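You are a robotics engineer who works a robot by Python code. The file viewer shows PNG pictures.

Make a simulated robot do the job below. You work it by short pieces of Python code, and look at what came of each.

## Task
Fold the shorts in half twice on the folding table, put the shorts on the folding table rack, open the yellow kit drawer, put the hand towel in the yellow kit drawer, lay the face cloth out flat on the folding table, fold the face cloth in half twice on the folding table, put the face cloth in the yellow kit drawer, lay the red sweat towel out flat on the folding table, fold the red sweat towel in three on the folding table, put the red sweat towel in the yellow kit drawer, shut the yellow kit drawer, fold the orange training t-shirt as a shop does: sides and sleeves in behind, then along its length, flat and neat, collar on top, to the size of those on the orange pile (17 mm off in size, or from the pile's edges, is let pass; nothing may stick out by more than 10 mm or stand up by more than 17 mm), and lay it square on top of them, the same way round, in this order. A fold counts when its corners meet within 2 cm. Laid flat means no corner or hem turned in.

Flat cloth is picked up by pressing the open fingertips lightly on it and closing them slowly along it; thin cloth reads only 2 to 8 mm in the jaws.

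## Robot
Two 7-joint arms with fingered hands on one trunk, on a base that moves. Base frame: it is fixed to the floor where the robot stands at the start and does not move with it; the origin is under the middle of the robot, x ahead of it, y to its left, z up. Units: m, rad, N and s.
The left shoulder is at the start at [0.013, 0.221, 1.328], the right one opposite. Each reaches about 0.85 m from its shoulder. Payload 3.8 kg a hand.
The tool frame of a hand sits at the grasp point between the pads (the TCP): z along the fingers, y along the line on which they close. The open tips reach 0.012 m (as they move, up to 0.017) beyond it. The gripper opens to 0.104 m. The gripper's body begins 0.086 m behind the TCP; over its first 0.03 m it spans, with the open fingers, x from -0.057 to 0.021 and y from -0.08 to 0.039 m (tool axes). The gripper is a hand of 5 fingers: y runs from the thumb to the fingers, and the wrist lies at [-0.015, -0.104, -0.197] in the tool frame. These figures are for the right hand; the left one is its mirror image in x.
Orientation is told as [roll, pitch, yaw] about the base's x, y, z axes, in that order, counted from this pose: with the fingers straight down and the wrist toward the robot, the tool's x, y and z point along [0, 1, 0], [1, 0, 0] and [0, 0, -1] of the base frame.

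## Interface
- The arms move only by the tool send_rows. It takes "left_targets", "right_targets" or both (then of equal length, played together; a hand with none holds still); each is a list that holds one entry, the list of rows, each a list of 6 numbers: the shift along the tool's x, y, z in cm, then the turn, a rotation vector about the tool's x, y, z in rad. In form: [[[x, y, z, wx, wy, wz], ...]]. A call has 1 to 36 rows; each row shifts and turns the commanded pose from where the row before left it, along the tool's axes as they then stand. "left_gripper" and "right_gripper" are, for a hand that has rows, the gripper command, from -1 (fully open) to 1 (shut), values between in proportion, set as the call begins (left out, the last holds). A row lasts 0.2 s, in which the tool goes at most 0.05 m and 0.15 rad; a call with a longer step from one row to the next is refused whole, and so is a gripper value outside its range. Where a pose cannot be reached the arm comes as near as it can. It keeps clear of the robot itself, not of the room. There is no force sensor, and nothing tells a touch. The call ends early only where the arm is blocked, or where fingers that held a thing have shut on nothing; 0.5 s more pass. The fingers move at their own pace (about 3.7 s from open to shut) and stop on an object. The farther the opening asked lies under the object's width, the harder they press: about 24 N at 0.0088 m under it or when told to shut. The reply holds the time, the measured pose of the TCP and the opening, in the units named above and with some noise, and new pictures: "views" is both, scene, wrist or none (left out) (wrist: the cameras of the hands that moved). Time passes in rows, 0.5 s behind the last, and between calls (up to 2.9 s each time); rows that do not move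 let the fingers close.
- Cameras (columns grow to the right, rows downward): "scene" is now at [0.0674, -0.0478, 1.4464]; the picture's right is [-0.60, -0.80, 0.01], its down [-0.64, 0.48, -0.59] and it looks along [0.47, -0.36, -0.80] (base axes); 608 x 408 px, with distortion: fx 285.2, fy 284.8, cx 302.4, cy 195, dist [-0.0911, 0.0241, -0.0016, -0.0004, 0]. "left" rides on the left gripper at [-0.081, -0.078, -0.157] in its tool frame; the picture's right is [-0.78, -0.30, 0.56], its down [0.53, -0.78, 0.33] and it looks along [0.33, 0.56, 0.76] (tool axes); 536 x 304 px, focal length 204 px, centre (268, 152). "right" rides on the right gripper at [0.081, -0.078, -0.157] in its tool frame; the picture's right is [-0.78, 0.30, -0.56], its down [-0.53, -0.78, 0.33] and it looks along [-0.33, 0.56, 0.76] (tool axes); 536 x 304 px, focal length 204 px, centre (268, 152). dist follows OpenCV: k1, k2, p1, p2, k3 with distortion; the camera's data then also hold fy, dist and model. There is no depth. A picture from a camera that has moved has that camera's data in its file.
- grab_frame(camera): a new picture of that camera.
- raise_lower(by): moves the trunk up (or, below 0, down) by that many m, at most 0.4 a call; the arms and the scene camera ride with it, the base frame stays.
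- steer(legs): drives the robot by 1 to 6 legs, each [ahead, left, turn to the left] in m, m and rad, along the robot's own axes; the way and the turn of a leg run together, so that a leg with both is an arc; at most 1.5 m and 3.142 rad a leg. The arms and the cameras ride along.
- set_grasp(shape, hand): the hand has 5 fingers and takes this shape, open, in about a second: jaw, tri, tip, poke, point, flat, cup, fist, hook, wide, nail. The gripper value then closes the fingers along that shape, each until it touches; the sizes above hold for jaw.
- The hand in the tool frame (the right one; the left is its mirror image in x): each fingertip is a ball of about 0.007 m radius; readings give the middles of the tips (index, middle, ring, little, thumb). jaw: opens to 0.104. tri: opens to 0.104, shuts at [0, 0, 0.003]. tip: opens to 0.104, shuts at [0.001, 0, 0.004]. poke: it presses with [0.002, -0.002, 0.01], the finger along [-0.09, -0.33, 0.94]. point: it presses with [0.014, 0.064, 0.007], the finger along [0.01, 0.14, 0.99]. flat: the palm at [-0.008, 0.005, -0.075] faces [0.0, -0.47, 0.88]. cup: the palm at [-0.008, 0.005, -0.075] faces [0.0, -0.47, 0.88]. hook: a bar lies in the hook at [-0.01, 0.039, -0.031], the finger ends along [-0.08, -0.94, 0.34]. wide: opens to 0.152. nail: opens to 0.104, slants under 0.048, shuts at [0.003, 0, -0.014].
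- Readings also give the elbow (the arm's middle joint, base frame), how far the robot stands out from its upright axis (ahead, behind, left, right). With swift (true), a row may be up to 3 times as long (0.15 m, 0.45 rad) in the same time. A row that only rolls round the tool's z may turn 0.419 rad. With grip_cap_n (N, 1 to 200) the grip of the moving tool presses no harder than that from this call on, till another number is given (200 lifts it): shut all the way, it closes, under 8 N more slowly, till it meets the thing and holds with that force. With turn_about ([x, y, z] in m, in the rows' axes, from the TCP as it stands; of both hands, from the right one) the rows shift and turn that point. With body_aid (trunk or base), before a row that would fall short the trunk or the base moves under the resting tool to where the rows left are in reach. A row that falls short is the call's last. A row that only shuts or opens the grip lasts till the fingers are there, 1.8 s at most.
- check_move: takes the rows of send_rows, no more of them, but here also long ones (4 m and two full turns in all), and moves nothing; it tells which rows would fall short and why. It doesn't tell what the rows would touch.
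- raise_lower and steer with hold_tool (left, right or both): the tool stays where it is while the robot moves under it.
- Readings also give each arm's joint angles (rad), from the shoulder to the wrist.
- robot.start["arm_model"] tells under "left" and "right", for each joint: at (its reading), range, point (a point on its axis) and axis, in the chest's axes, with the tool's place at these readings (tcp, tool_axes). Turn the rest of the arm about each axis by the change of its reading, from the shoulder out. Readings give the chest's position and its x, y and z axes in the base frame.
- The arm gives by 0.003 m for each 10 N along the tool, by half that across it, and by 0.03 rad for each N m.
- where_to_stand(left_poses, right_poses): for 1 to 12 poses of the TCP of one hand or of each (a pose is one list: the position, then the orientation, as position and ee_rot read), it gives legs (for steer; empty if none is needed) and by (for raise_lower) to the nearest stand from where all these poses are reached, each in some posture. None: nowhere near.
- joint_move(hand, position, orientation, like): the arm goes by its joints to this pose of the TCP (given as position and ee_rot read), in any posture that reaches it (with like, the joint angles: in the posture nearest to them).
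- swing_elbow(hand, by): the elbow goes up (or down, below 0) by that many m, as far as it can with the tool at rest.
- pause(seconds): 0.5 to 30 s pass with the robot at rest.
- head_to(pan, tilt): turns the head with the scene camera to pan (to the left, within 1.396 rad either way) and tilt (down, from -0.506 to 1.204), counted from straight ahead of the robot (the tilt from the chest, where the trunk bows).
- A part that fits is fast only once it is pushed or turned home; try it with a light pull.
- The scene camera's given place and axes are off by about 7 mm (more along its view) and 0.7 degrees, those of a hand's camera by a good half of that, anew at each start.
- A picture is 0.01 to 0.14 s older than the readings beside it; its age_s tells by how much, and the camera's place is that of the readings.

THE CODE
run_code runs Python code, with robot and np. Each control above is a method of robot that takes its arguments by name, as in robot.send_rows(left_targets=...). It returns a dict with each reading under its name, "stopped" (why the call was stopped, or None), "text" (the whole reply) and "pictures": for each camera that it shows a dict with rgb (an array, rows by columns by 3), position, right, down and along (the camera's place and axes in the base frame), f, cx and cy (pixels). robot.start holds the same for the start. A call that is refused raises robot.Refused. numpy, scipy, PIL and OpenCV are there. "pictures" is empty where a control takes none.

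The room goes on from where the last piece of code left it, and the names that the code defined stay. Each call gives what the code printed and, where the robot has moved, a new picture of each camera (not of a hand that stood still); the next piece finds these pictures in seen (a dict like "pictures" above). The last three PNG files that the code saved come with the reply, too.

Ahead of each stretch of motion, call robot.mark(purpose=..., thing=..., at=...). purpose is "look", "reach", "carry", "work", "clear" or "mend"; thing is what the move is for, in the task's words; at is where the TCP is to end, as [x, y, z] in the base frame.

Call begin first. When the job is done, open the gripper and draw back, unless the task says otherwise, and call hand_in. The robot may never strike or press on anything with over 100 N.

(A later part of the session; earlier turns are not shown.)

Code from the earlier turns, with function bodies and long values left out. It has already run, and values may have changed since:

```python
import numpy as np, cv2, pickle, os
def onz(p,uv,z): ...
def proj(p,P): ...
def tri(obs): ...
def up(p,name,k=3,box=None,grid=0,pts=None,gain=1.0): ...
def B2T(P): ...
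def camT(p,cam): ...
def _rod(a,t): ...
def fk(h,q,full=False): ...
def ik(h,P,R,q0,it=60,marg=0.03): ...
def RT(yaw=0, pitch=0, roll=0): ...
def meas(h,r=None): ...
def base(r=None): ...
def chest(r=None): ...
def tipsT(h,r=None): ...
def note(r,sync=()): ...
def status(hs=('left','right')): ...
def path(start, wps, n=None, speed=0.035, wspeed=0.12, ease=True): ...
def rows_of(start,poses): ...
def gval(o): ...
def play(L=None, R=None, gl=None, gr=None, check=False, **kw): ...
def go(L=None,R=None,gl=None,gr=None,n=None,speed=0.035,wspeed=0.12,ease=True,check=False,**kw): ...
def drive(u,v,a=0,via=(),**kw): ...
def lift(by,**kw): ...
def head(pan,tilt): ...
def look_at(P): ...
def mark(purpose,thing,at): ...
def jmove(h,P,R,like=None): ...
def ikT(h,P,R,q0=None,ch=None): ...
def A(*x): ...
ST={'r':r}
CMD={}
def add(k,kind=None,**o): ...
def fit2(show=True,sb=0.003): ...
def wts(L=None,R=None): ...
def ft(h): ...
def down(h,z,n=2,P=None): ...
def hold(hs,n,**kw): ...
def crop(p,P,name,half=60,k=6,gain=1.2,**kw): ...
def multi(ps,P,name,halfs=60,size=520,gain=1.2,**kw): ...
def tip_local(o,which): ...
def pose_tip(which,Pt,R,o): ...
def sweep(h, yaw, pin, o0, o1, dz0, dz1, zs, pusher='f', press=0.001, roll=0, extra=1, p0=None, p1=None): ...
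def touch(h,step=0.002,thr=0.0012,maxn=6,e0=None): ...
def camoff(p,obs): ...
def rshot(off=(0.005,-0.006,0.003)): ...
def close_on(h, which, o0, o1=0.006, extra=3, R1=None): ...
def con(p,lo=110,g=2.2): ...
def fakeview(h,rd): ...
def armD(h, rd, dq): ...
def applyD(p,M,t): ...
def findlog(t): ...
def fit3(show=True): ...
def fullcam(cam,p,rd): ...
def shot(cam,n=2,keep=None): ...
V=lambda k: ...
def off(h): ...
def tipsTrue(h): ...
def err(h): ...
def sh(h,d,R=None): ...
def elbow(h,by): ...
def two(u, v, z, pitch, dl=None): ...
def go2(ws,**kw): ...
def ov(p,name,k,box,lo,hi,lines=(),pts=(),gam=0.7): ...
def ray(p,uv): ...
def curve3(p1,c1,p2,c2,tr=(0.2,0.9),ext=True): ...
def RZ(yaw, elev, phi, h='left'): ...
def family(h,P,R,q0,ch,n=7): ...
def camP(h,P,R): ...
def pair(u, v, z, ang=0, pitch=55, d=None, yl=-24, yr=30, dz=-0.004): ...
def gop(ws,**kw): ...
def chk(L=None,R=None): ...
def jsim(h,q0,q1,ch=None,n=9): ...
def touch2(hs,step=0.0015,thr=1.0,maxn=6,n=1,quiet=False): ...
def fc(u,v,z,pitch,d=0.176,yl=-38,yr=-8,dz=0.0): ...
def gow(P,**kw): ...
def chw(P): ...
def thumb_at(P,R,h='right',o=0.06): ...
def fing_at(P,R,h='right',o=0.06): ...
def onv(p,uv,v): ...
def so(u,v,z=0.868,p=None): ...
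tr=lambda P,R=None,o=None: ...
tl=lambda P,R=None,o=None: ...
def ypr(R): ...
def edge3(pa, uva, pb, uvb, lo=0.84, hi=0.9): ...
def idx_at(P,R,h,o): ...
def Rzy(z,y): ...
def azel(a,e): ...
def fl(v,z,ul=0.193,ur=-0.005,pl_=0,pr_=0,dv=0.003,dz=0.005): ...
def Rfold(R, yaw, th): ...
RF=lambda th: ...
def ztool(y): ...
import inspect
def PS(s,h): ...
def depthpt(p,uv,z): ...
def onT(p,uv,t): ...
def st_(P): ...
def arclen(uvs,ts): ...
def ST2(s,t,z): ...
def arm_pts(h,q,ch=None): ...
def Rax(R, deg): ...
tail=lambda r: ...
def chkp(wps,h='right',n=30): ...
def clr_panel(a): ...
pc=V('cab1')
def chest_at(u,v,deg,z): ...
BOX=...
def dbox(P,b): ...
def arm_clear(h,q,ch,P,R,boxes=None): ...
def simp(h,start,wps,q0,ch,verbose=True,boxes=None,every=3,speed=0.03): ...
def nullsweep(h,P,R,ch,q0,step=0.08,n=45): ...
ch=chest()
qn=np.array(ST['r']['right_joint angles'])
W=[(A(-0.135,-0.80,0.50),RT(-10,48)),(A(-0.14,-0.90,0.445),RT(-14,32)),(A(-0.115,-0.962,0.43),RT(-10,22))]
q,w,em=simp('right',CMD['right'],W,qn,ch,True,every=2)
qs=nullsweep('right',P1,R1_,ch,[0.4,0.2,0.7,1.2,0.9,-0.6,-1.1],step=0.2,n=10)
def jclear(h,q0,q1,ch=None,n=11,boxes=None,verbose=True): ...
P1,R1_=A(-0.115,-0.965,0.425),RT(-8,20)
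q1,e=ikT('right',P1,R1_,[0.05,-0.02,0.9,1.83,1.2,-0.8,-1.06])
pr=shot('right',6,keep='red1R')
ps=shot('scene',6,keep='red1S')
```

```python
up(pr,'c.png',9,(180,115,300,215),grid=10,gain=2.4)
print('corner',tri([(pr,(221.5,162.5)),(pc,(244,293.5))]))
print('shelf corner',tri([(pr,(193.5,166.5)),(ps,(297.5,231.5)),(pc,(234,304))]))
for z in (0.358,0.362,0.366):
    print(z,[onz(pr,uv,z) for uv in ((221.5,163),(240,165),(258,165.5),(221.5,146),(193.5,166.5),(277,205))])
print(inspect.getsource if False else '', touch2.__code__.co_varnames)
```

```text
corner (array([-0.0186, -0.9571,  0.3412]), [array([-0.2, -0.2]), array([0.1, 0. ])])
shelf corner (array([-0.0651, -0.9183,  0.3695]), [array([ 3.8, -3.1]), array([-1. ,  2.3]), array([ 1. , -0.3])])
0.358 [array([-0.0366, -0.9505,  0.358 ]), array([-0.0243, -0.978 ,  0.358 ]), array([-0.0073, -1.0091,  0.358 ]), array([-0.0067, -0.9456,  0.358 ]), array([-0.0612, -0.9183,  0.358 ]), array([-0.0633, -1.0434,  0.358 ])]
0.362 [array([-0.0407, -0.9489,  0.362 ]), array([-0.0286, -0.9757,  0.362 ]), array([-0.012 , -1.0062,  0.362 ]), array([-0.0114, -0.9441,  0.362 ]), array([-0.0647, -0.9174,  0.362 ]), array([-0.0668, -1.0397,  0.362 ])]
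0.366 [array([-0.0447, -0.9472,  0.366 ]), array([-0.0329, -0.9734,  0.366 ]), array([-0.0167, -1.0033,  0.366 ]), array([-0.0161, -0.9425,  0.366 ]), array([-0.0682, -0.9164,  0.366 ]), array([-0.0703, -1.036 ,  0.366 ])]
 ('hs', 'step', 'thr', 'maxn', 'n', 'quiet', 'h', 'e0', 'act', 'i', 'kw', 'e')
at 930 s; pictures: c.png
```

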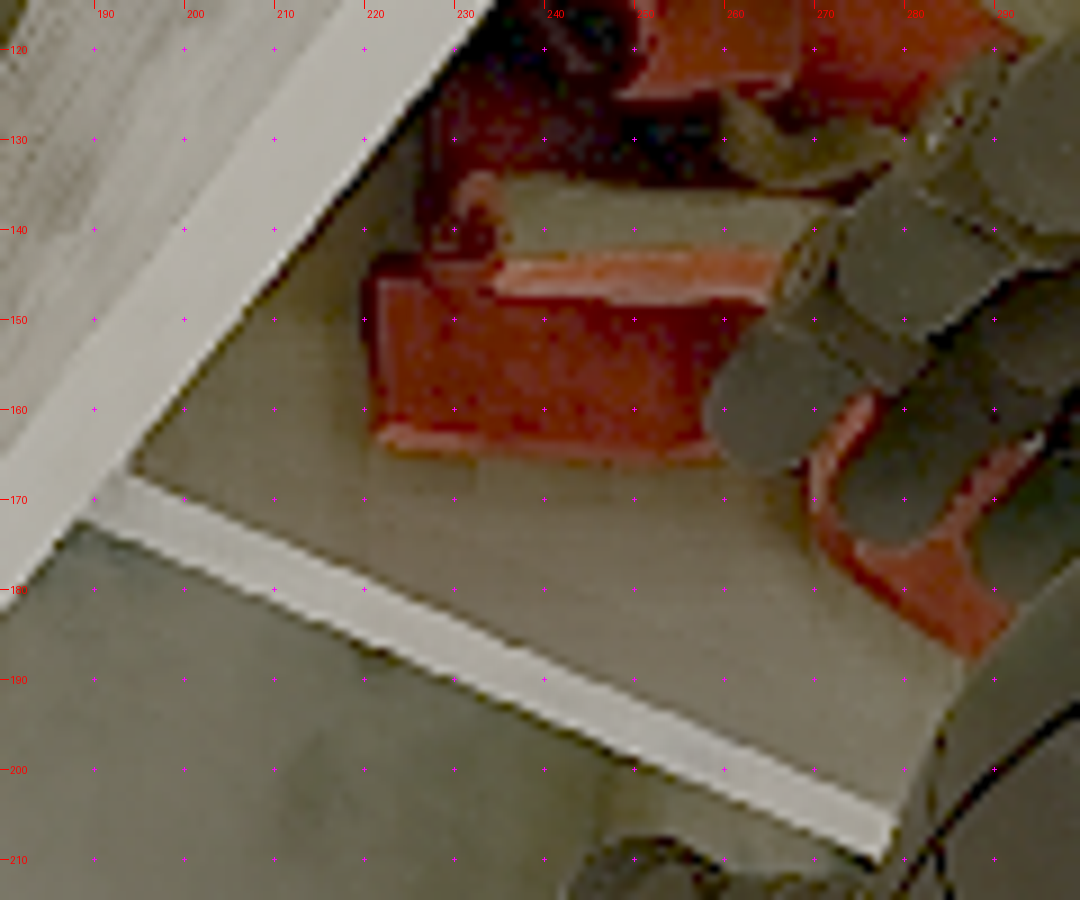

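```python
o=0.062
Ia=A(-0.008,-0.961,0.3735); Ra=RT(15,20)
w1=idx_at(Ia+A(-0.035,0,0.04),RT(5,20),'right',o); w2=idx_at(Ia+A(-0.003,0,0.02),Ra,'right',o); w3=idx_at(Ia+A(0,0,0.003),Ra,'right',o)
q,w,em=simp('right',CMD['right'],[w1,w2,w3],ST['r']['right_joint angles'],chest(),True,every=2); print(w,em)
if chkp([w1,w2,w3]):
    mark('reach','red sweat towel',w3[0])
    go(R=[w1,w2,w3],gr=gval(o),speed=0.016,wspeed=0.08)
    status(['right']); print(tipsTrue('right'))
    pr=shot('right',6); up(pr,'c.png',7,(190,110,330,260),grid=10,gain=2.2)
```

```text
1 [-0.081 -0.971  0.402] [ 0.14  0.23  0.81  1.53  1.37 -0.95 -1.29] elb [-0.46 -0.76  0.62] (0.053, (4, 'side')) 0.0
3 [-0.046 -0.977  0.366] [ 0.32  0.37  0.73  1.19  1.46 -1.04 -1.53] elb [-0.4  -0.8   0.62] (0.044, (4, 'side')) 0.0
(0.044, (4, 'side'), 3) 0.0
4 every row is in reach
t 932.1 base [-0.5224 -0.4543 -0.0015] chest [-0.4097 -0.452   0.907 ] trunk [-0.014, 0.443] out [0.54, 0.37, 0.36, 0.63]
  right [-0.0456 -0.9768  0.3662] err [0.5978 0.3071 0.3895] mm [ 0.004 -0.003 -0.007] open 0.0616 q [0.279, 0.415, 0.66, 1.192, 1.545, -0.976, -1.518] elb [-0.4132 -0.8074  0.6291]
[[-0.0064 -0.9609  0.3779]
 [-0.0021 -0.9773  0.3782]
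 [ 0.0003 -0.9933  0.3812]
 [ 0.0029 -1.0092  0.3929]
 [-0.0763 -0.9854  0.3518]]
at 932 s; pictures: scene, right, c.png
```

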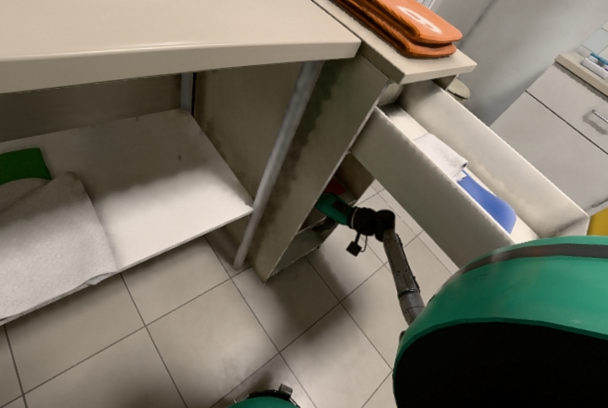

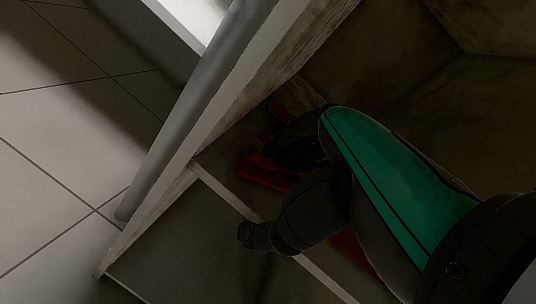

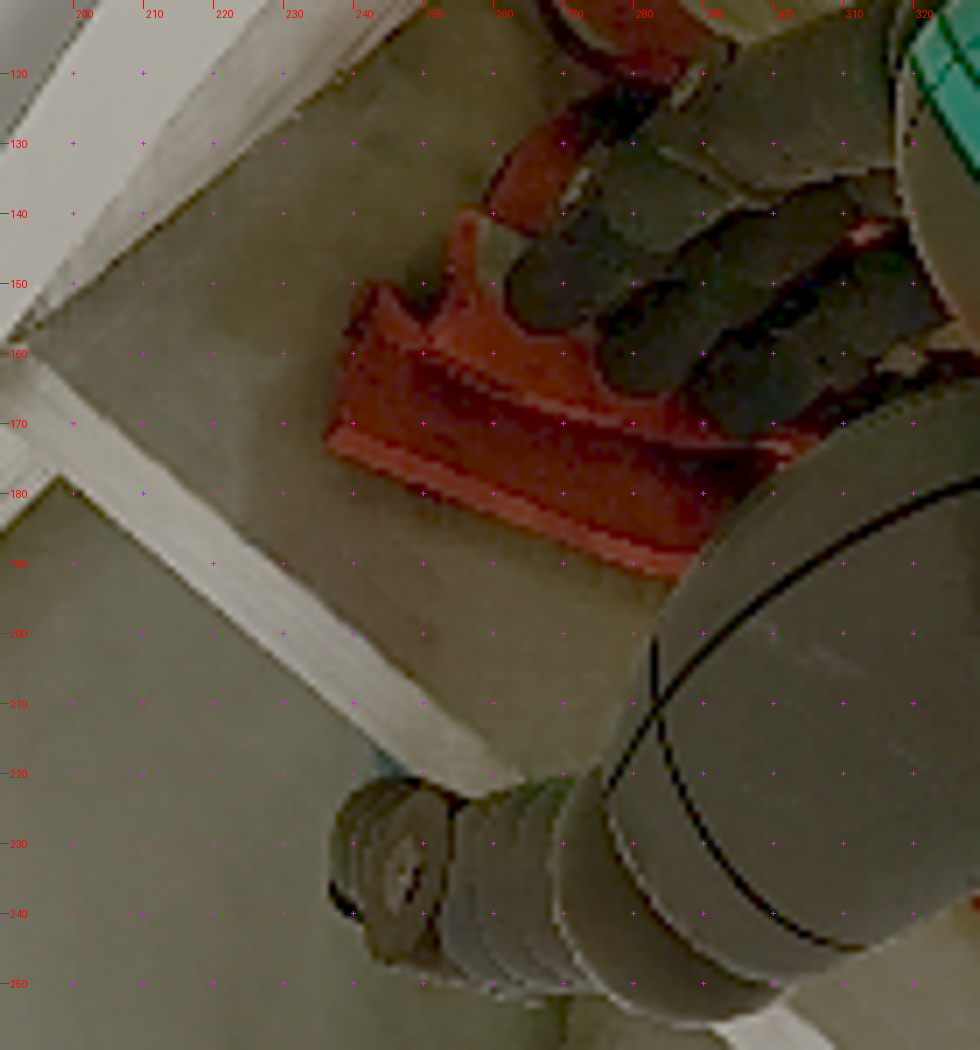

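```python
p1R=V('red1R')
print('corner',tri([(pr,(236.5,172)),(p1R,(221.5,162.5))]))
print('shelf corner',tri([(pr,(194,160)),(p1R,(193.5,166.5))]))
print('nose end',tri([(pr,(251,158.5)),(p1R,(235,146))]))
for z in (0.368,0.373,0.378): print(z,[onz(pr,uv,z) for uv in ((251,158.5),(265,166),(285,172))],[onz(p1R,uv,z) for uv in ((235,146),(250,147),(264,147.5))])
print([onz(pr,uv,0.361) for uv in ((237,173),(260,182.5),(285,190.5),(225,188),(262,220))])
```

```text
corner (array([-0.0328, -0.9516,  0.3542]), [array([ 0.6, -0.4]), array([-0.3,  0.4])])
shelf corner (array([-0.0617, -0.9182,  0.3589]), [array([-0.2,  0.2]), array([ 0.1, -0.1])])
nose end (array([-0.0244, -0.9535,  0.3768]), [array([ 4.8, -3.6]), array([-2.7,  3.2])])
0.368 [array([-0.0215, -0.9531,  0.368 ]), array([-0.0151, -0.9689,  0.368 ]), array([ 0.0017, -0.9916,  0.368 ])] [array([-0.0049, -0.9611,  0.368 ]), array([ 0.0104, -0.9861,  0.368 ]), array([ 0.028 , -1.0133,  0.368 ])]
0.373 [array([-0.0283, -0.9524,  0.373 ]), array([-0.0222, -0.9674,  0.373 ]), array([-0.0062, -0.9892,  0.373 ])] [array([-0.0111, -0.9586,  0.373 ]), array([ 0.0037, -0.9829,  0.373 ]), array([ 0.0208, -1.0093,  0.373 ])]
0.378 [array([-0.0352, -0.9516,  0.378 ]), array([-0.0293, -0.966 ,  0.378 ]), array([-0.014 , -0.9868,  0.378 ])] [array([-0.0174, -0.9561,  0.378 ]), array([-0.003 , -0.9797,  0.378 ]), array([ 0.0135, -1.0053,  0.378 ])]
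[array([-0.042 , -0.9515,  0.361 ]), array([-0.0307, -0.9745,  0.361 ]), array([-0.0135, -1.0025,  0.361 ]), array([-0.0645, -0.9509,  0.361 ]), array([-0.0646, -0.9909,  0.361 ])]
at 932 s; pictures: none, as the robot has not moved
```

```python
Ra=RT(18,18)
Ib=A(-0.022,-0.962,0.3705)
wps=[idx_at(A(-0.012,-0.962,0.394),RT(16,19),'right',o),idx_at(A(-0.025,-0.962,0.39),Ra,'right',o),idx_at(Ib,Ra,'right',o)]
mark('reach','red sweat towel',wps[-1][0])
go(R=wps,speed=0.01)
print(err('right'))
touch2(['right'],step=0.0015,thr=0.7,maxn=4)
print(tipsTrue('right'))
pr=shot('right',6); up(pr,'c.png',7,(190,110,330,260),grid=10,gain=2.2)
```

```text
[ 0.4 -0.3  2.2]
[('r', np.float64(0.3593), np.float64(3.5))]
[[-0.02   -0.9625  0.3732]
 [-0.0151 -0.978   0.3737]
 [-0.0118 -0.9938  0.3768]
 [-0.008  -1.0094  0.3887]
 [-0.0893 -0.9907  0.3493]]
at 934 s; pictures: scene, right, c.png
```

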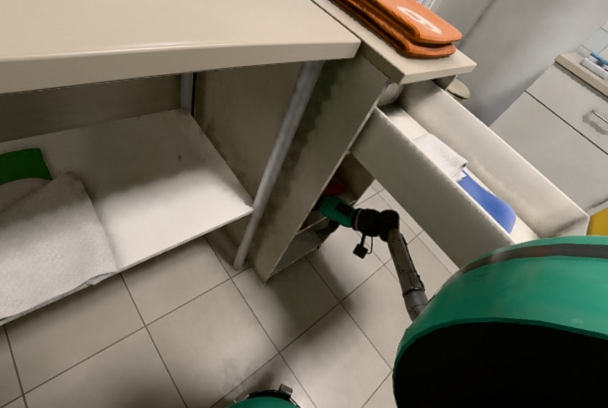

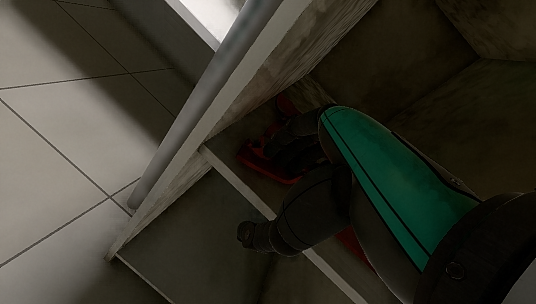

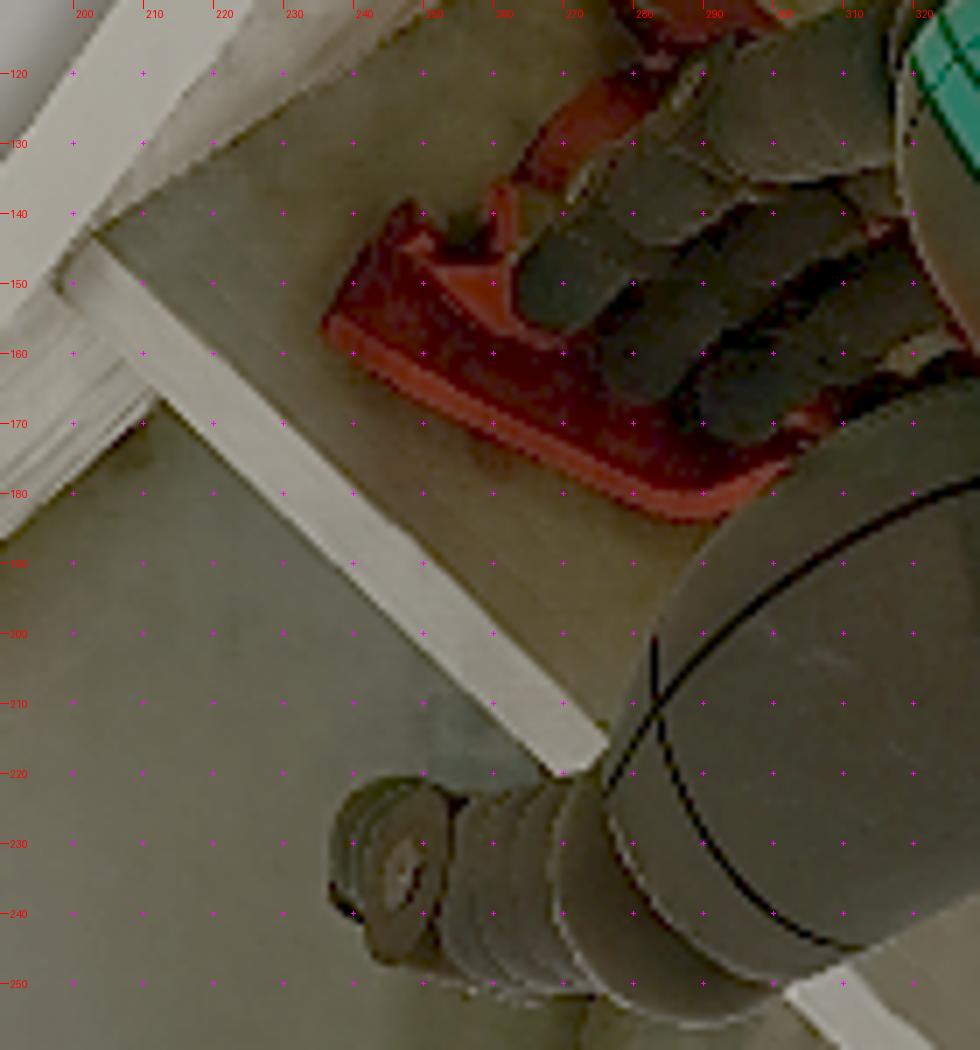

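```python
zc=0.3705
wps=[idx_at(A(-0.039,-0.963,zc),RT(12,36),'right',o),idx_at(A(-0.0575,-0.964,zc),RT(6,55),'right',o)]
q,w,em=simp('right',CMD['right'],wps,ST['r']['right_joint angles'],chest(),False); print(w,em)
if chkp(wps):
    mark('reach','red sweat towel',wps[-1][0])
    go(R=wps,n=10)
    status(['right']); print(tipsTrue('right'))
    pr=shot('right',6); up(pr,'c.png',7,(190,110,330,260),grid=10,gain=2.0)
```

```text
(0.027, (0, 'drawer'), 5) 0.0014
5 every row is in reach
t 936.8 base [-0.5224 -0.4543 -0.0015] chest [-0.4105 -0.452   0.9078] trunk [-0.014, 0.443] out [0.48, 0.37, 0.36, 0.61]
  right [-0.0858 -0.9729  0.3416] err [-0.2187  0.1113  1.0337] mm [-0.001 -0.002 -0.008] open 0.0622 q [0.597, 0.497, 1.042, 0.157, 1.981, -1.508, -2.494] elb [-0.3408 -0.8349  0.6469]
[[-0.0571 -0.9653  0.3725]
 [-0.0556 -0.9812  0.3732]
 [-0.0572 -0.9975  0.3747]
 [-0.0636 -1.0142  0.3835]
 [-0.1018 -0.975   0.3093]]
at 937 s; pictures: scene, right, c.png
```

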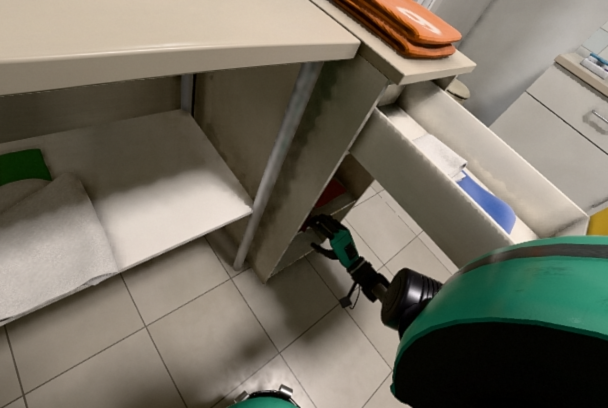

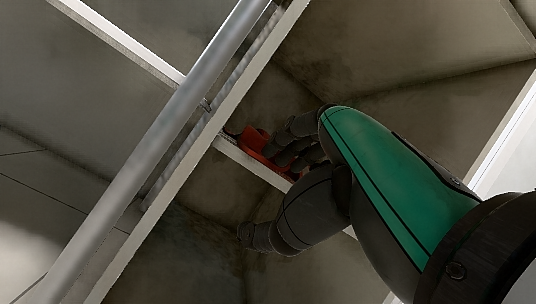

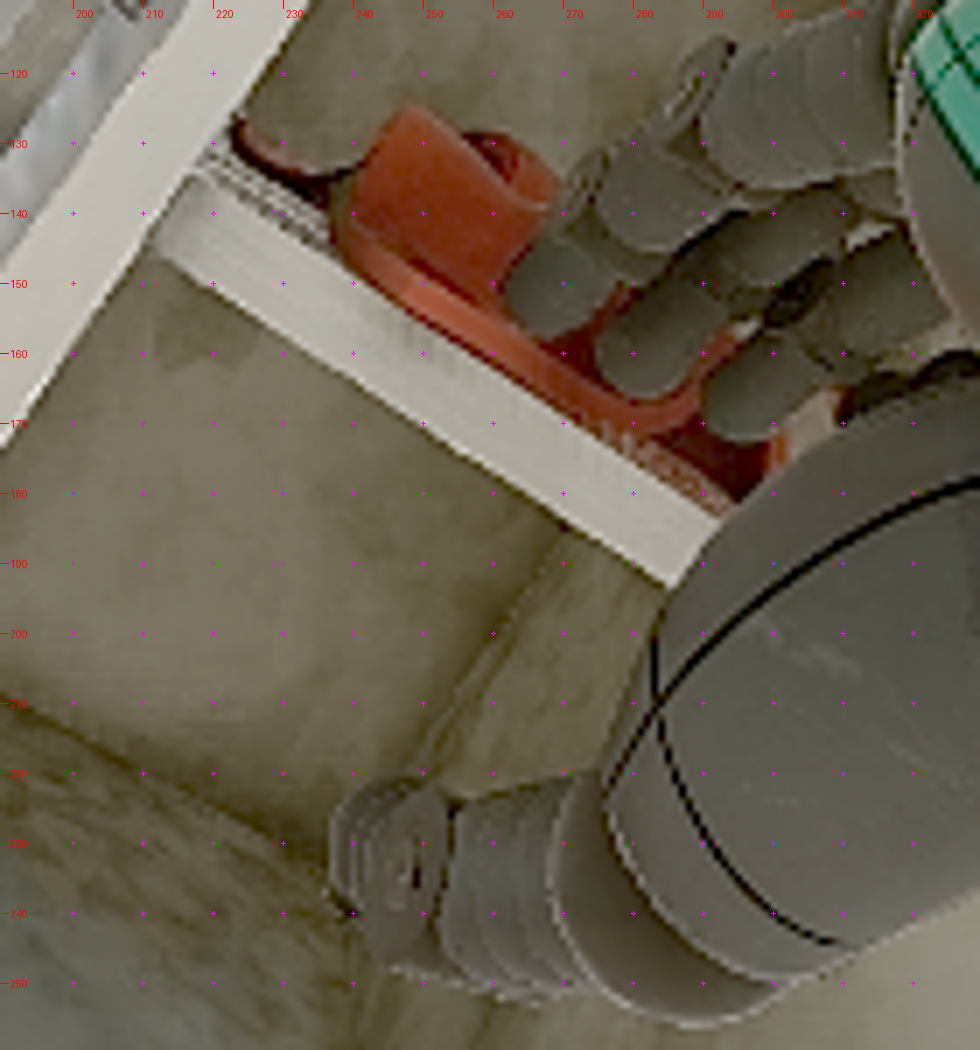

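```python
ps=shot('scene',10); up(ps,'a.png',16,(285,195,345,255),grid=10,gain=2.5,pts=None)
print(pr['position'])
for P in (A(-0.063,-0.92,0.359),A(-0.063,-0.96,0.359),A(-0.073,-0.953,0.361),A(-0.083,-0.953,0.361),A(-0.068,-0.98,0.361),A(-0.078,-0.98,0.361)): print(P,np.round(proj(ps,P),1),np.round(proj(pr,P),1))
```

```text
[-0.2547 -0.9158  0.3669]
[-0.063 -0.92   0.359] [295.3 235.1] [221.9 136.9]
[-0.063 -0.96   0.359] [306.  229.1] [257.5 160.5]
[-0.073 -0.953  0.361] [306.6 232.5] [254.2 156.3]
[-0.083 -0.953  0.361] [308.8 235.3] [256.  157.9]
[-0.068 -0.98   0.361] [312.5 227.2] [276.4 170.9]
[-0.078 -0.98   0.361] [314.6 229.9] [279.1 173.1]
at 937 s; pictures: a.png
```

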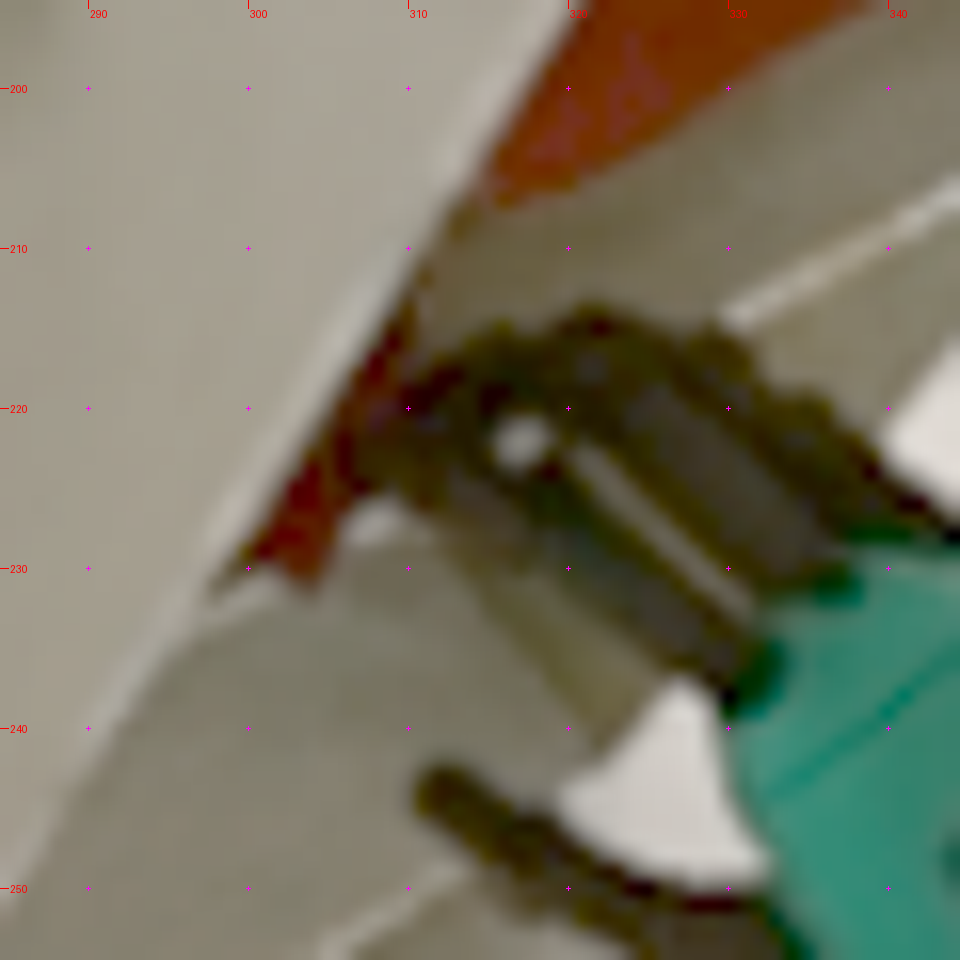

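```python
R44=RT(6,44)
wps=[idx_at(A(-0.056,-0.963,0.392),RT(6,49),'right',o),idx_at(A(-0.040,-0.960,0.40),R44,'right',o),idx_at(A(-0.034,-0.959,0.385),R44,'right',o),idx_at(A(-0.034,-0.959,0.3705),R44,'right',o)]
mark('reach','red sweat towel',wps[-1][0])
go(R=wps,speed=0.012,wspeed=0.08)
print(err('right')); status(['right'])
go(R=[idx_at(A(-0.0575,-0.964,0.3700),R44,'right',o)],n=5)
status(['right']); print(tipsTrue('right'))
pr=shot('right',6); up(pr,'c.png',7,(190,110,330,260),grid=10,gain=2.0)
ps=shot('scene',10); up(ps,'a.png',16,(285,195,345,255),grid=10,gain=2.5,pts=None)
```

```text
[-0.6  0.8 -0.2]
t 939.4 base [-0.5224 -0.4543 -0.0015] chest [-0.4105 -0.452   0.9076] trunk [-0.014, 0.443] out [0.51, 0.37, 0.36, 0.6]
  right [-0.0674 -0.9672  0.3456] err [-0.5823  0.7734 -0.1844] mm [ 0.005 -0.003 -0.003] open 0.0616 q [0.37, 0.255, 0.895, 0.876, 1.965, -1.15, -2.108] elb [-0.3962 -0.7686  0.6122]
t 941.1 base [-0.5224 -0.4543 -0.0015] chest [-0.4104 -0.4521  0.9076] trunk [-0.014, 0.443] out [0.48, 0.37, 0.36, 0.61]
  right [-0.092  -0.9731  0.3452] err [-1.0846  0.4448  0.0458] mm [ 0.007 -0.001 -0.002] open 0.062 q [0.33, 0.257, 0.925, 0.88, 1.977, -1.19, -2.112] elb [-0.4078 -0.7696  0.613 ]
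[[-0.0576 -0.9636  0.3705]
 [-0.0555 -0.9805  0.3709]
 [-0.057  -0.9967  0.3732]
 [-0.0615 -1.0133  0.3833]
 [-0.1135 -0.9752  0.3173]]
at 941 s; pictures: scene, right, c.png, a.png
```

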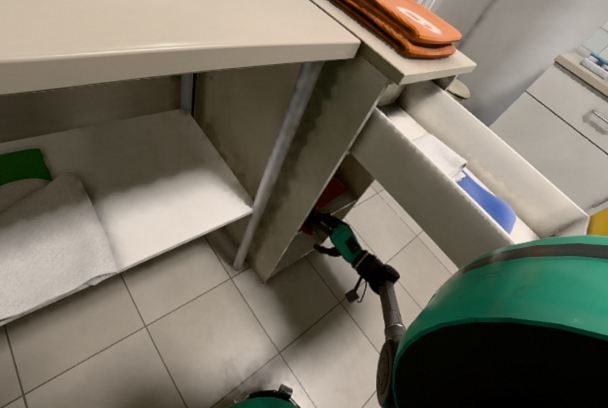

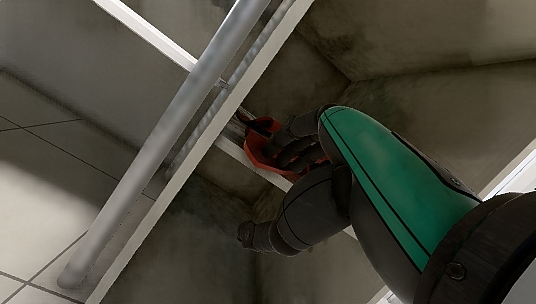

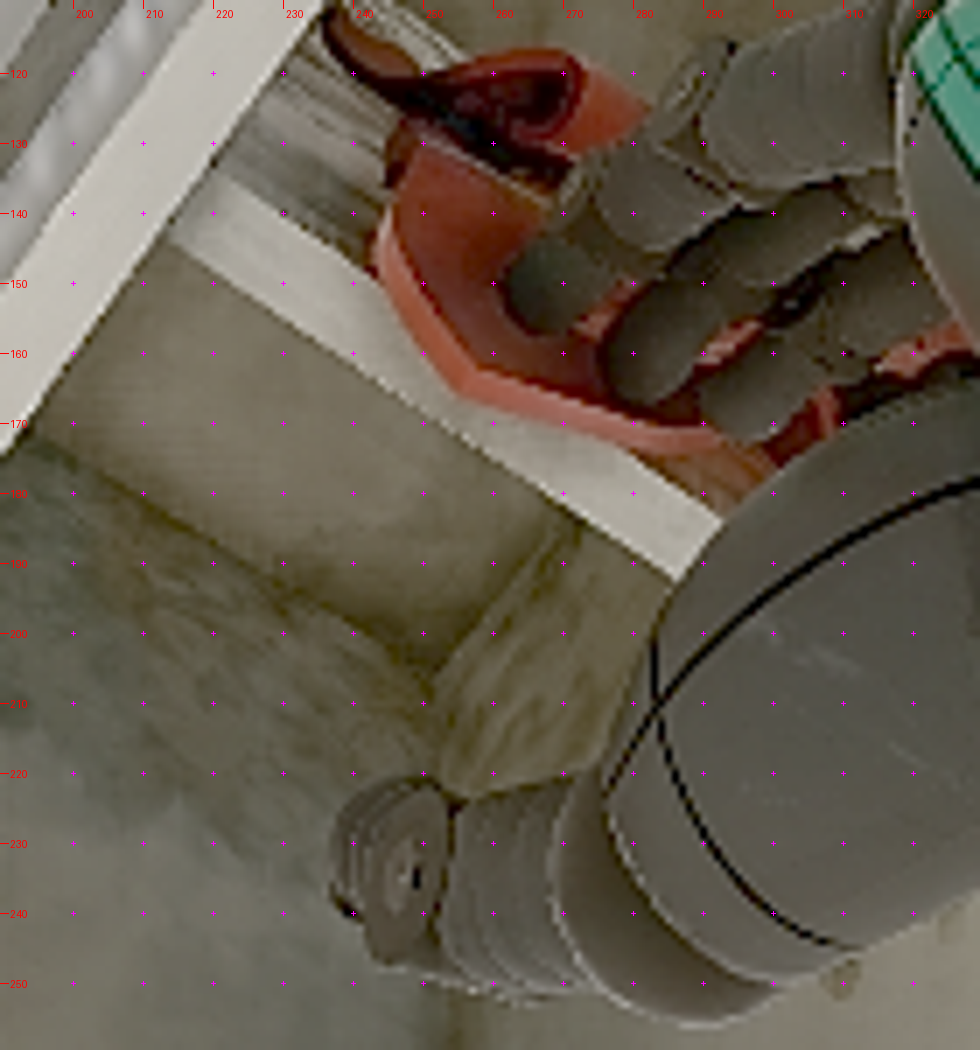

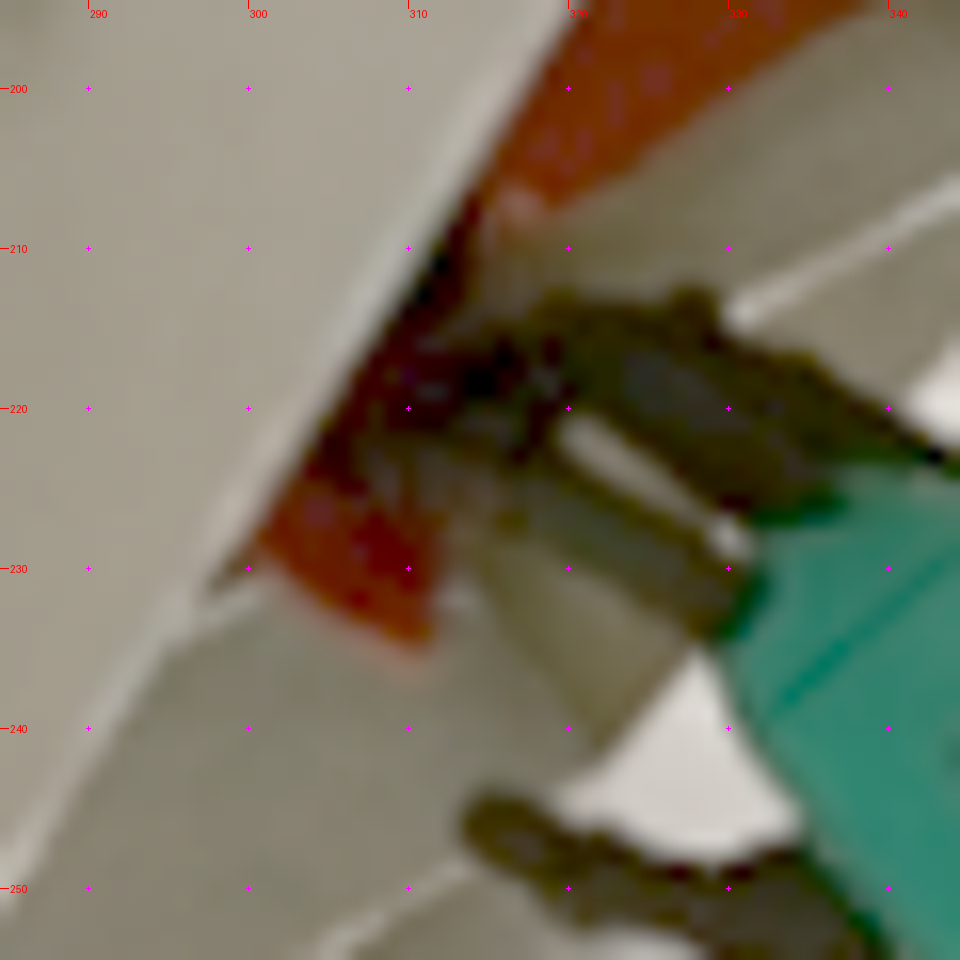

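```python
print(tri([(pr,(256.5,163.5)),(ps,(311,235))]))
rows=[]
oo=np.clip(0.062-0.0056*np.arange(1,14)+0.003,0.0,0.062)
for k,ok_ in enumerate(oo):
    fr=(k+1)/len(oo)
    rows.append(idx_at(A(-0.0575-0.0055*fr**2,-0.964+0.005*fr,0.3715-0.002*fr**3),RT(6,44+7*fr),'right',ok_))
rows+=[rows[-1]]
play(R=rows,gr=1.0)
status(['right']); print(tipsTrue('right'))
pr=shot('right',6); up(pr,'c.png',7,(190,110,330,260),grid=10,gain=2.0)
```

```text
(array([-0.0858, -0.9571,  0.3615]), [array([1.7, 0.1]), array([-0.4,  0.3])])
t 944.2 base [-0.5224 -0.4543 -0.0015] chest [-0.4106 -0.4518  0.9076] trunk [-0.014, 0.443] out [0.48, 0.37, 0.36, 0.6]
  right [-0.0746 -0.9659  0.367 ] err [-0.4568  0.3377  1.4521] mm [ 0.002 -0.003 -0.006] open 0.0 q [0.372, 0.234, 0.955, 0.869, 2.032, -1.257, -2.159] elb [-0.3977 -0.7645  0.61  ]
[[-0.0653 -0.9585  0.3688]
 [-0.0645 -0.9728  0.368 ]
 [-0.0673 -0.992   0.3689]
 [-0.0732 -1.0098  0.3787]
 [-0.0723 -0.9656  0.3612]]
at 944 s; pictures: scene, right, c.png
```

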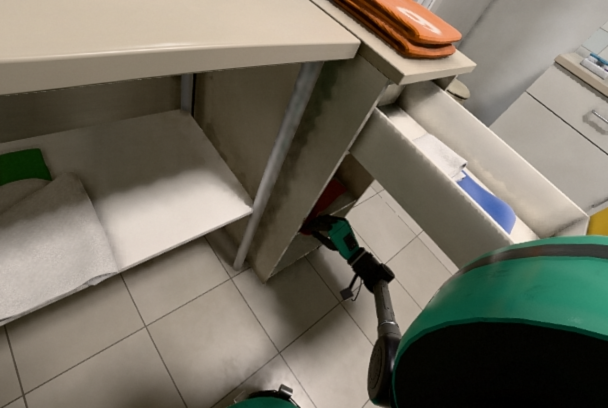

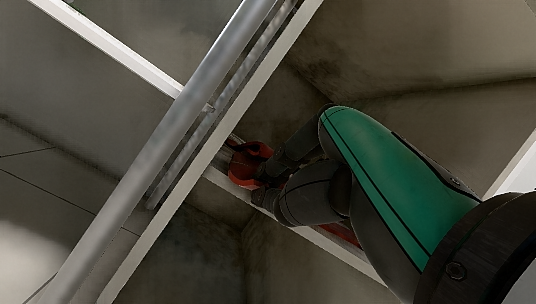

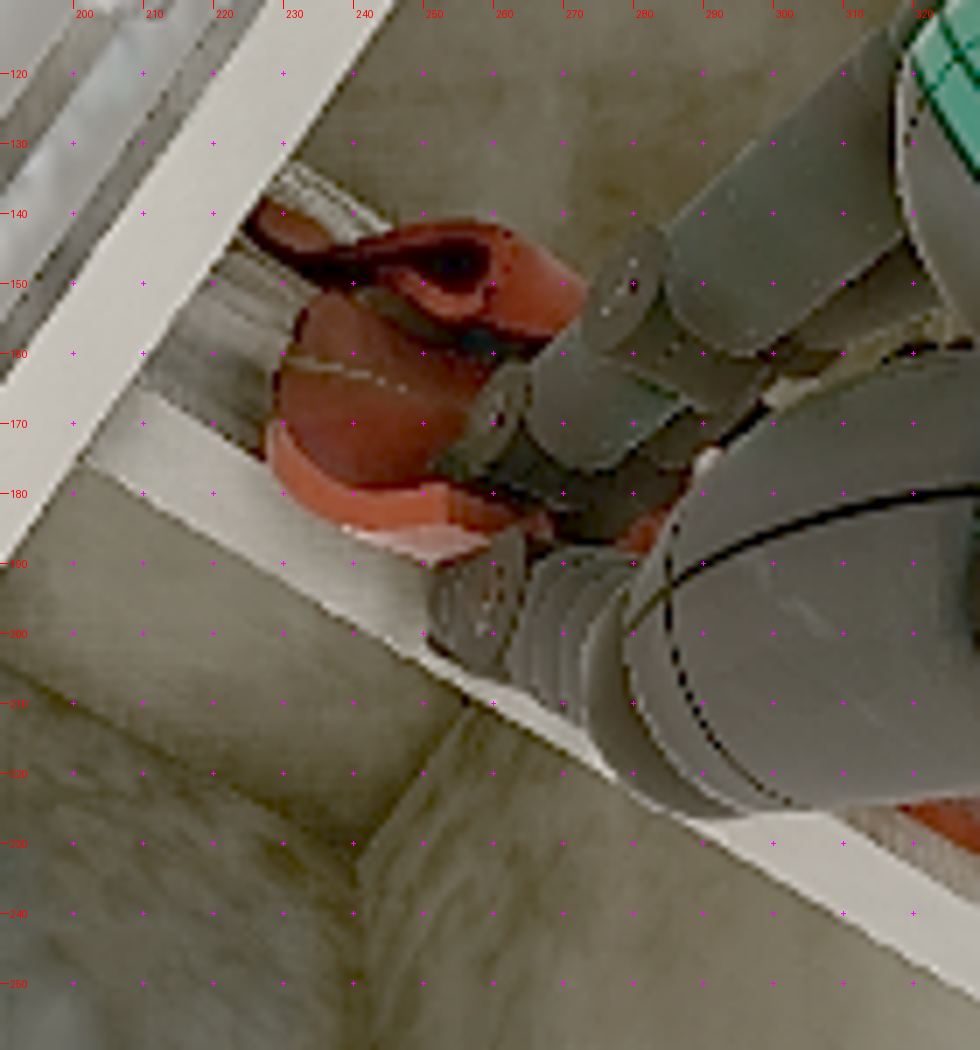

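```python
W=[(A(-0.095,-0.968,0.392),RT(4,50)),(A(-0.16,-0.94,0.435),RT(0,48)),(A(-0.175,-0.84,0.49),RT(-4,50)),(A(-0.135,-0.745,0.59),RT(-4,56))]
q,w,em=simp('right',CMD['right'],W,ST['r']['right_joint angles'],chest(),True,every=2); print(w,em)
if chkp(W) and w[0]>0.03:
    mark('carry','red sweat towel',A(-0.13,-0.6,1.15))
    go(R=W,speed=0.028)
    status(['right'])
    pr=shot('right',4); up(pr,'c.png',2,gain=1.3)
```

```text
1 [-0.115 -0.965  0.406] [ 0.19  0.1   0.99  1.24  2.03 -1.17 -1.98] elb [-0.45 -0.73  0.61] (0.103, (4, 'side')) 0.0
3 [-0.16  -0.941  0.434] [ 0.03 -0.06  1.03  1.53  2.02 -1.12 -1.89] elb [-0.5  -0.68  0.62] (0.126, (2, 'drawer')) 0.0
5 [-0.171 -0.895  0.461] [-0.05 -0.25  1.01  1.76  2.01 -1.08 -1.87] elb [-0.52 -0.62  0.63] (0.125, (4, 'drawer')) 0.0
7 [-0.175 -0.841  0.49 ] [-0.26 -0.37  0.82  1.98  2.13 -0.92 -1.96] elb [-0.56 -0.59  0.67] (0.111, (4, 'drawer')) 0.0001
9 [-0.168 -0.799  0.525] [-0.45 -0.37  0.63  2.15  2.29 -0.79 -2.1 ] elb [-0.59 -0.58  0.71] (0.105, (4, 'drawer')) 0.0
11 [-0.149 -0.762  0.567] [-0.57 -0.37  0.46  2.31  2.36 -0.67 -2.2 ] elb [-0.61 -0.58  0.73] (0.11, (4, 'drawer')) 0.0
12 [-0.135 -0.745  0.59 ] [-0.6  -0.37  0.39  2.39  2.36 -0.61 -2.22] elb [-0.61 -0.58  0.74] (0.116, (4, 'drawer')) 0.0
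(0.085, (4, 'side'), 0) 0.0001
10 every row is in reach
t 948.9 base [-0.5224 -0.4543 -0.0015] chest [-0.4107 -0.452   0.9082] trunk [-0.014, 0.443] out [0.46, 0.37, 0.36, 0.35]
  right [-0.135  -0.7447  0.5904] err [-0.0043  0.2554  0.4   ] mm [ 0.004  0.    -0.008] open 0.0 q [-0.693, -0.129, 0.293, 2.391, 2.838, -0.476, -2.628] elb [-0.6376 -0.6428  0.7571]
at 950 s; pictures: scene, right, c.png
```

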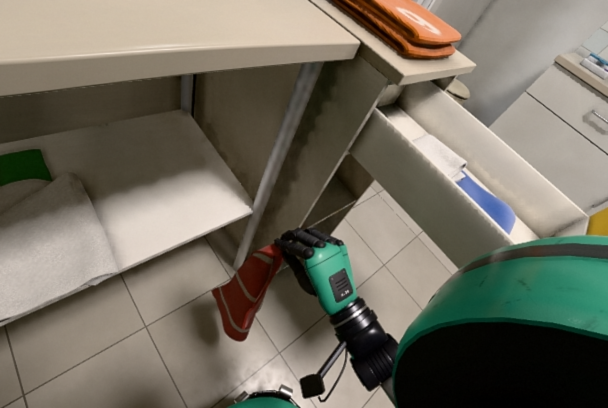

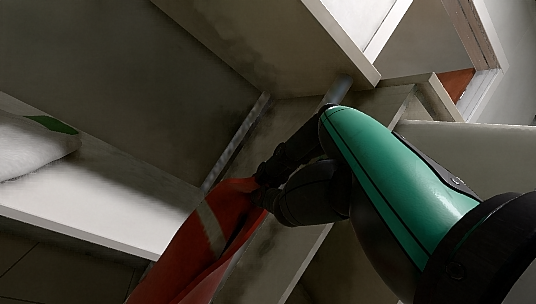

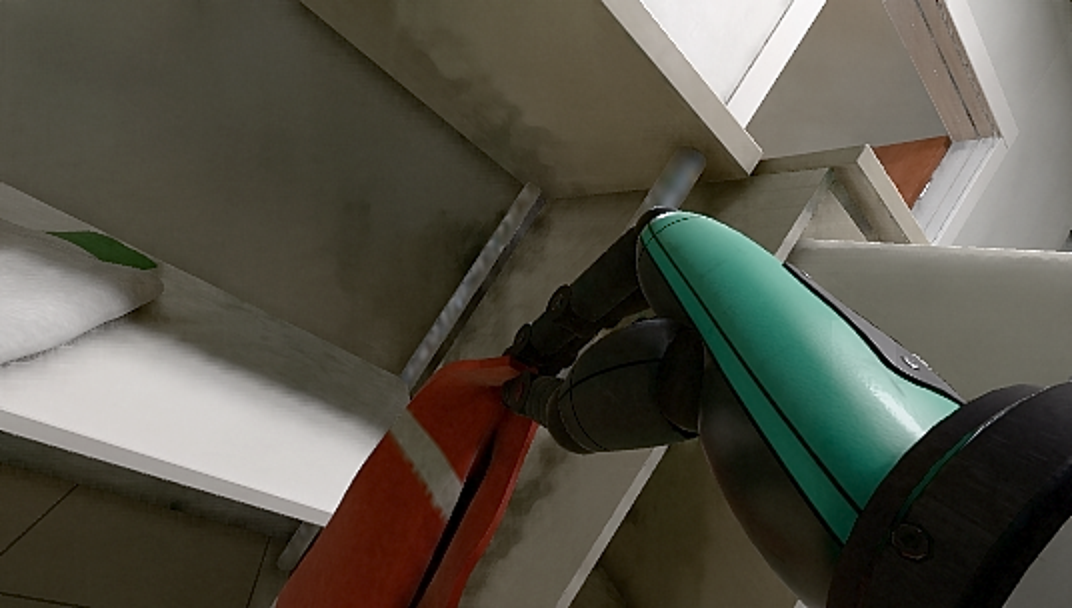

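```python
print('bottom',onv(ps if False else shot('scene',2),(243,340),-0.745))
lift(0.36)
look_at(A(-0.1,-0.55,0.85))
status()
ps=shot('scene',6); pl=shot('left',6); pr=shot('right',4)
up(ps,'a.png',2); up(pl,'b.png',2)
```

```text
bottom [-0.1833 -0.745  -0.0069]
t 960.0 base [-0.5224 -0.4543 -0.0015] chest [-0.5454 -0.4511  1.3038] trunk [-0.374, 0.083] out [0.46, 0.37, 0.35, 0.35]
  left [-0.0974 -0.2526  1.0146] err [0.  0.  0.9] mm [ 0.001 -0.     0.001] open 0.0396 q [-0.456, -0.099, 0.291, 2.114, 1.744, -0.689, -1.627] elb [-0.6125 -0.2505  1.0311]
  right [-0.1352 -0.7452  0.9502] err [-0.1801  0.1325  1.    ] mm [0. 0. 0.] open 0.0 q [-0.66, -0.03, 0.225, 2.072, 2.683, -0.262, -2.569] elb [-0.6676 -0.6701  1.058 ]
at 963 s; pictures: scene, right, left, a.png, b.png
```

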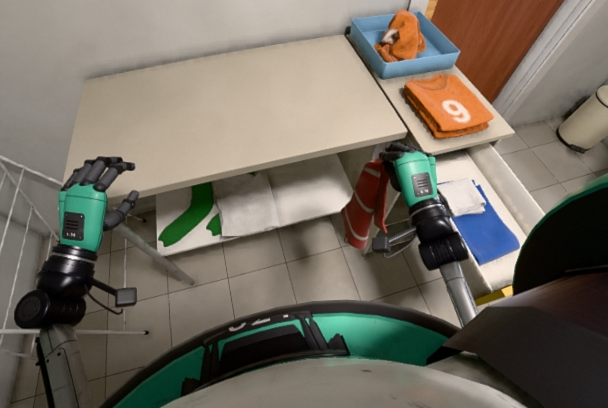

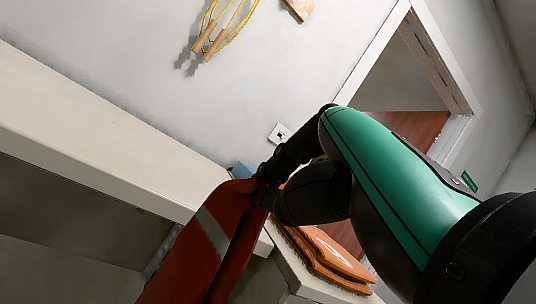

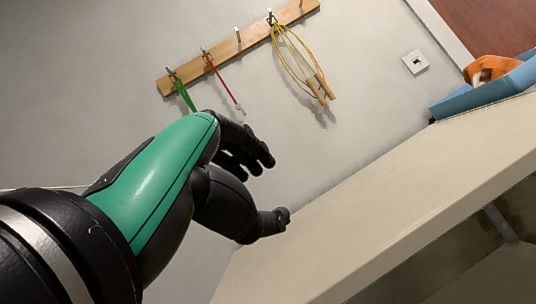

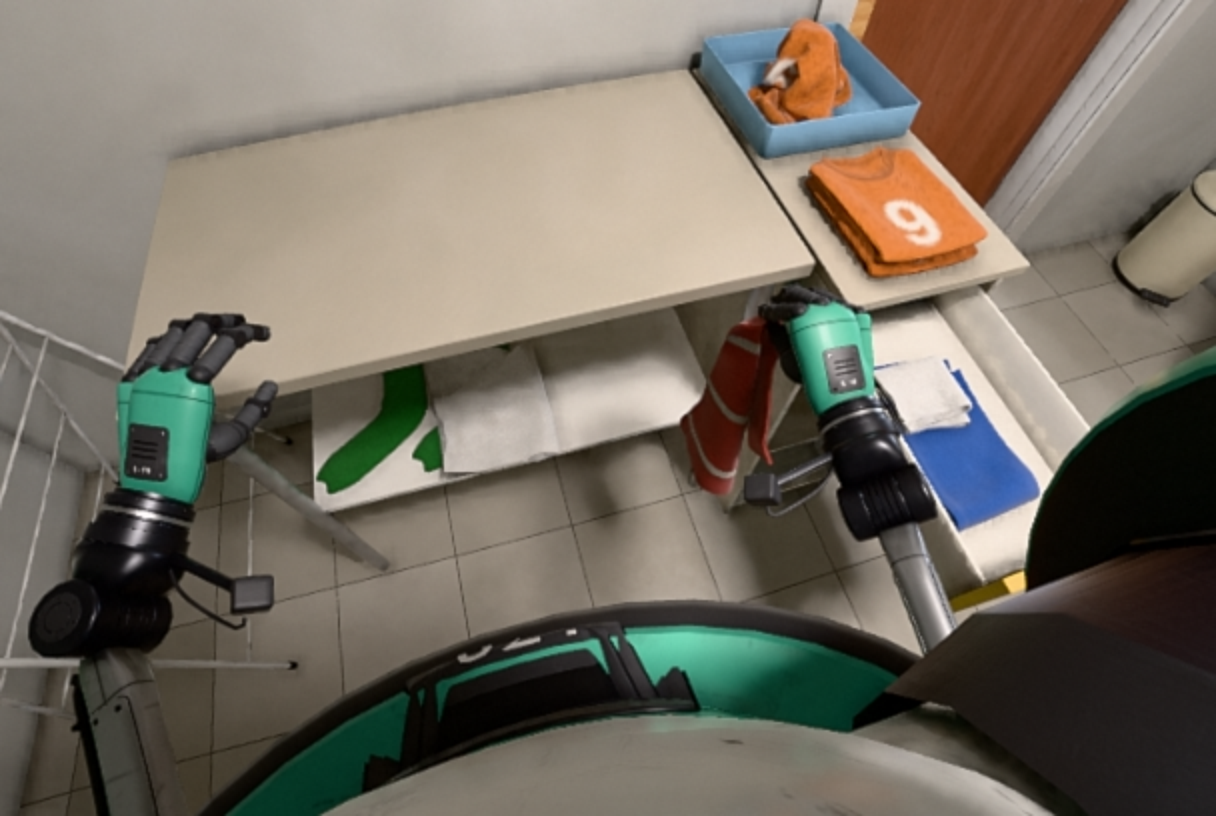

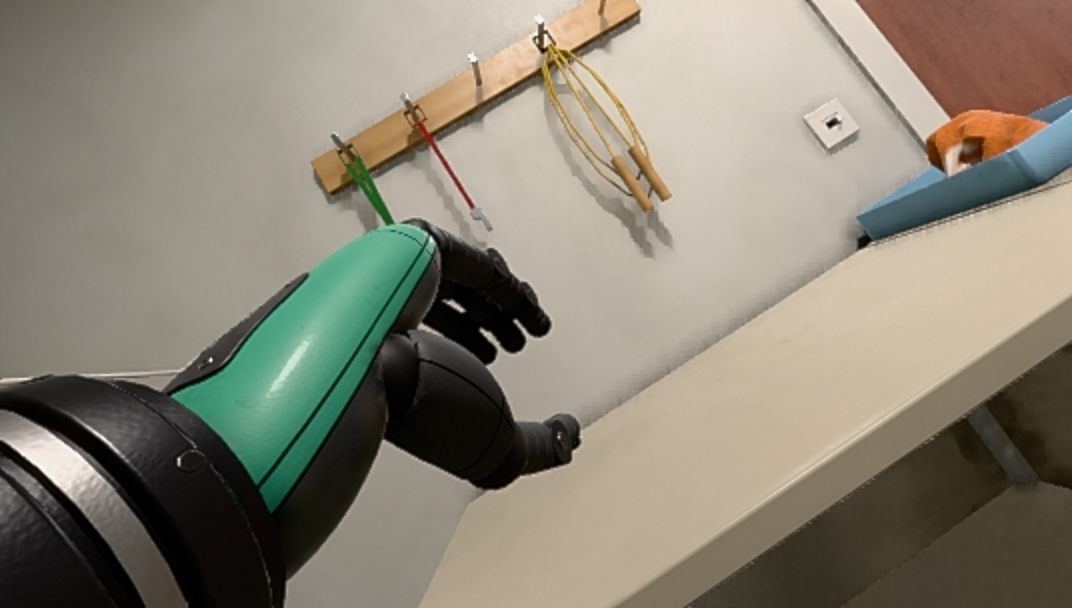

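```python
WR=[(A(-0.12,-0.70,1.03),RT(5,40)),(A(-0.10,-0.62,1.13),RT(20,30)),(A(-0.10,-0.56,1.19),RT(32,30))]
WL=[(A(-0.105,-0.28,1.0),RT(-40,55)),(A(-0.12,-0.33,0.975),RT(-58,50)),(A(-0.135,-0.39,0.96),RT(-70,45))]
a=chkp(WR); b=chkp(WL,'left')
if a and b:
    mark('reach','red sweat towel',A(-0.12,-0.53,0.95))
    go(L=WL,R=WR,speed=0.03)
    hold(['left'],4)
    status()
    ps=shot('scene',6); pl=shot('left',6)
    up(ps,'a.png',4,(190,30,440,270),grid=20); up(pl,'b.png',2,grid=40)
```

```text
8 right hand would fall short: row 4, 5, 6, 7, 8 (row 4: joint 4, 5 at its end (1 is at the shoulder); short by 0.019 m and 0.035 rad; another posture of the arm reaches the last pose; with body_aid the robot looks for a place from which the rows are in reach)
7 every row is in reach
at 963 s; pictures: scene
```

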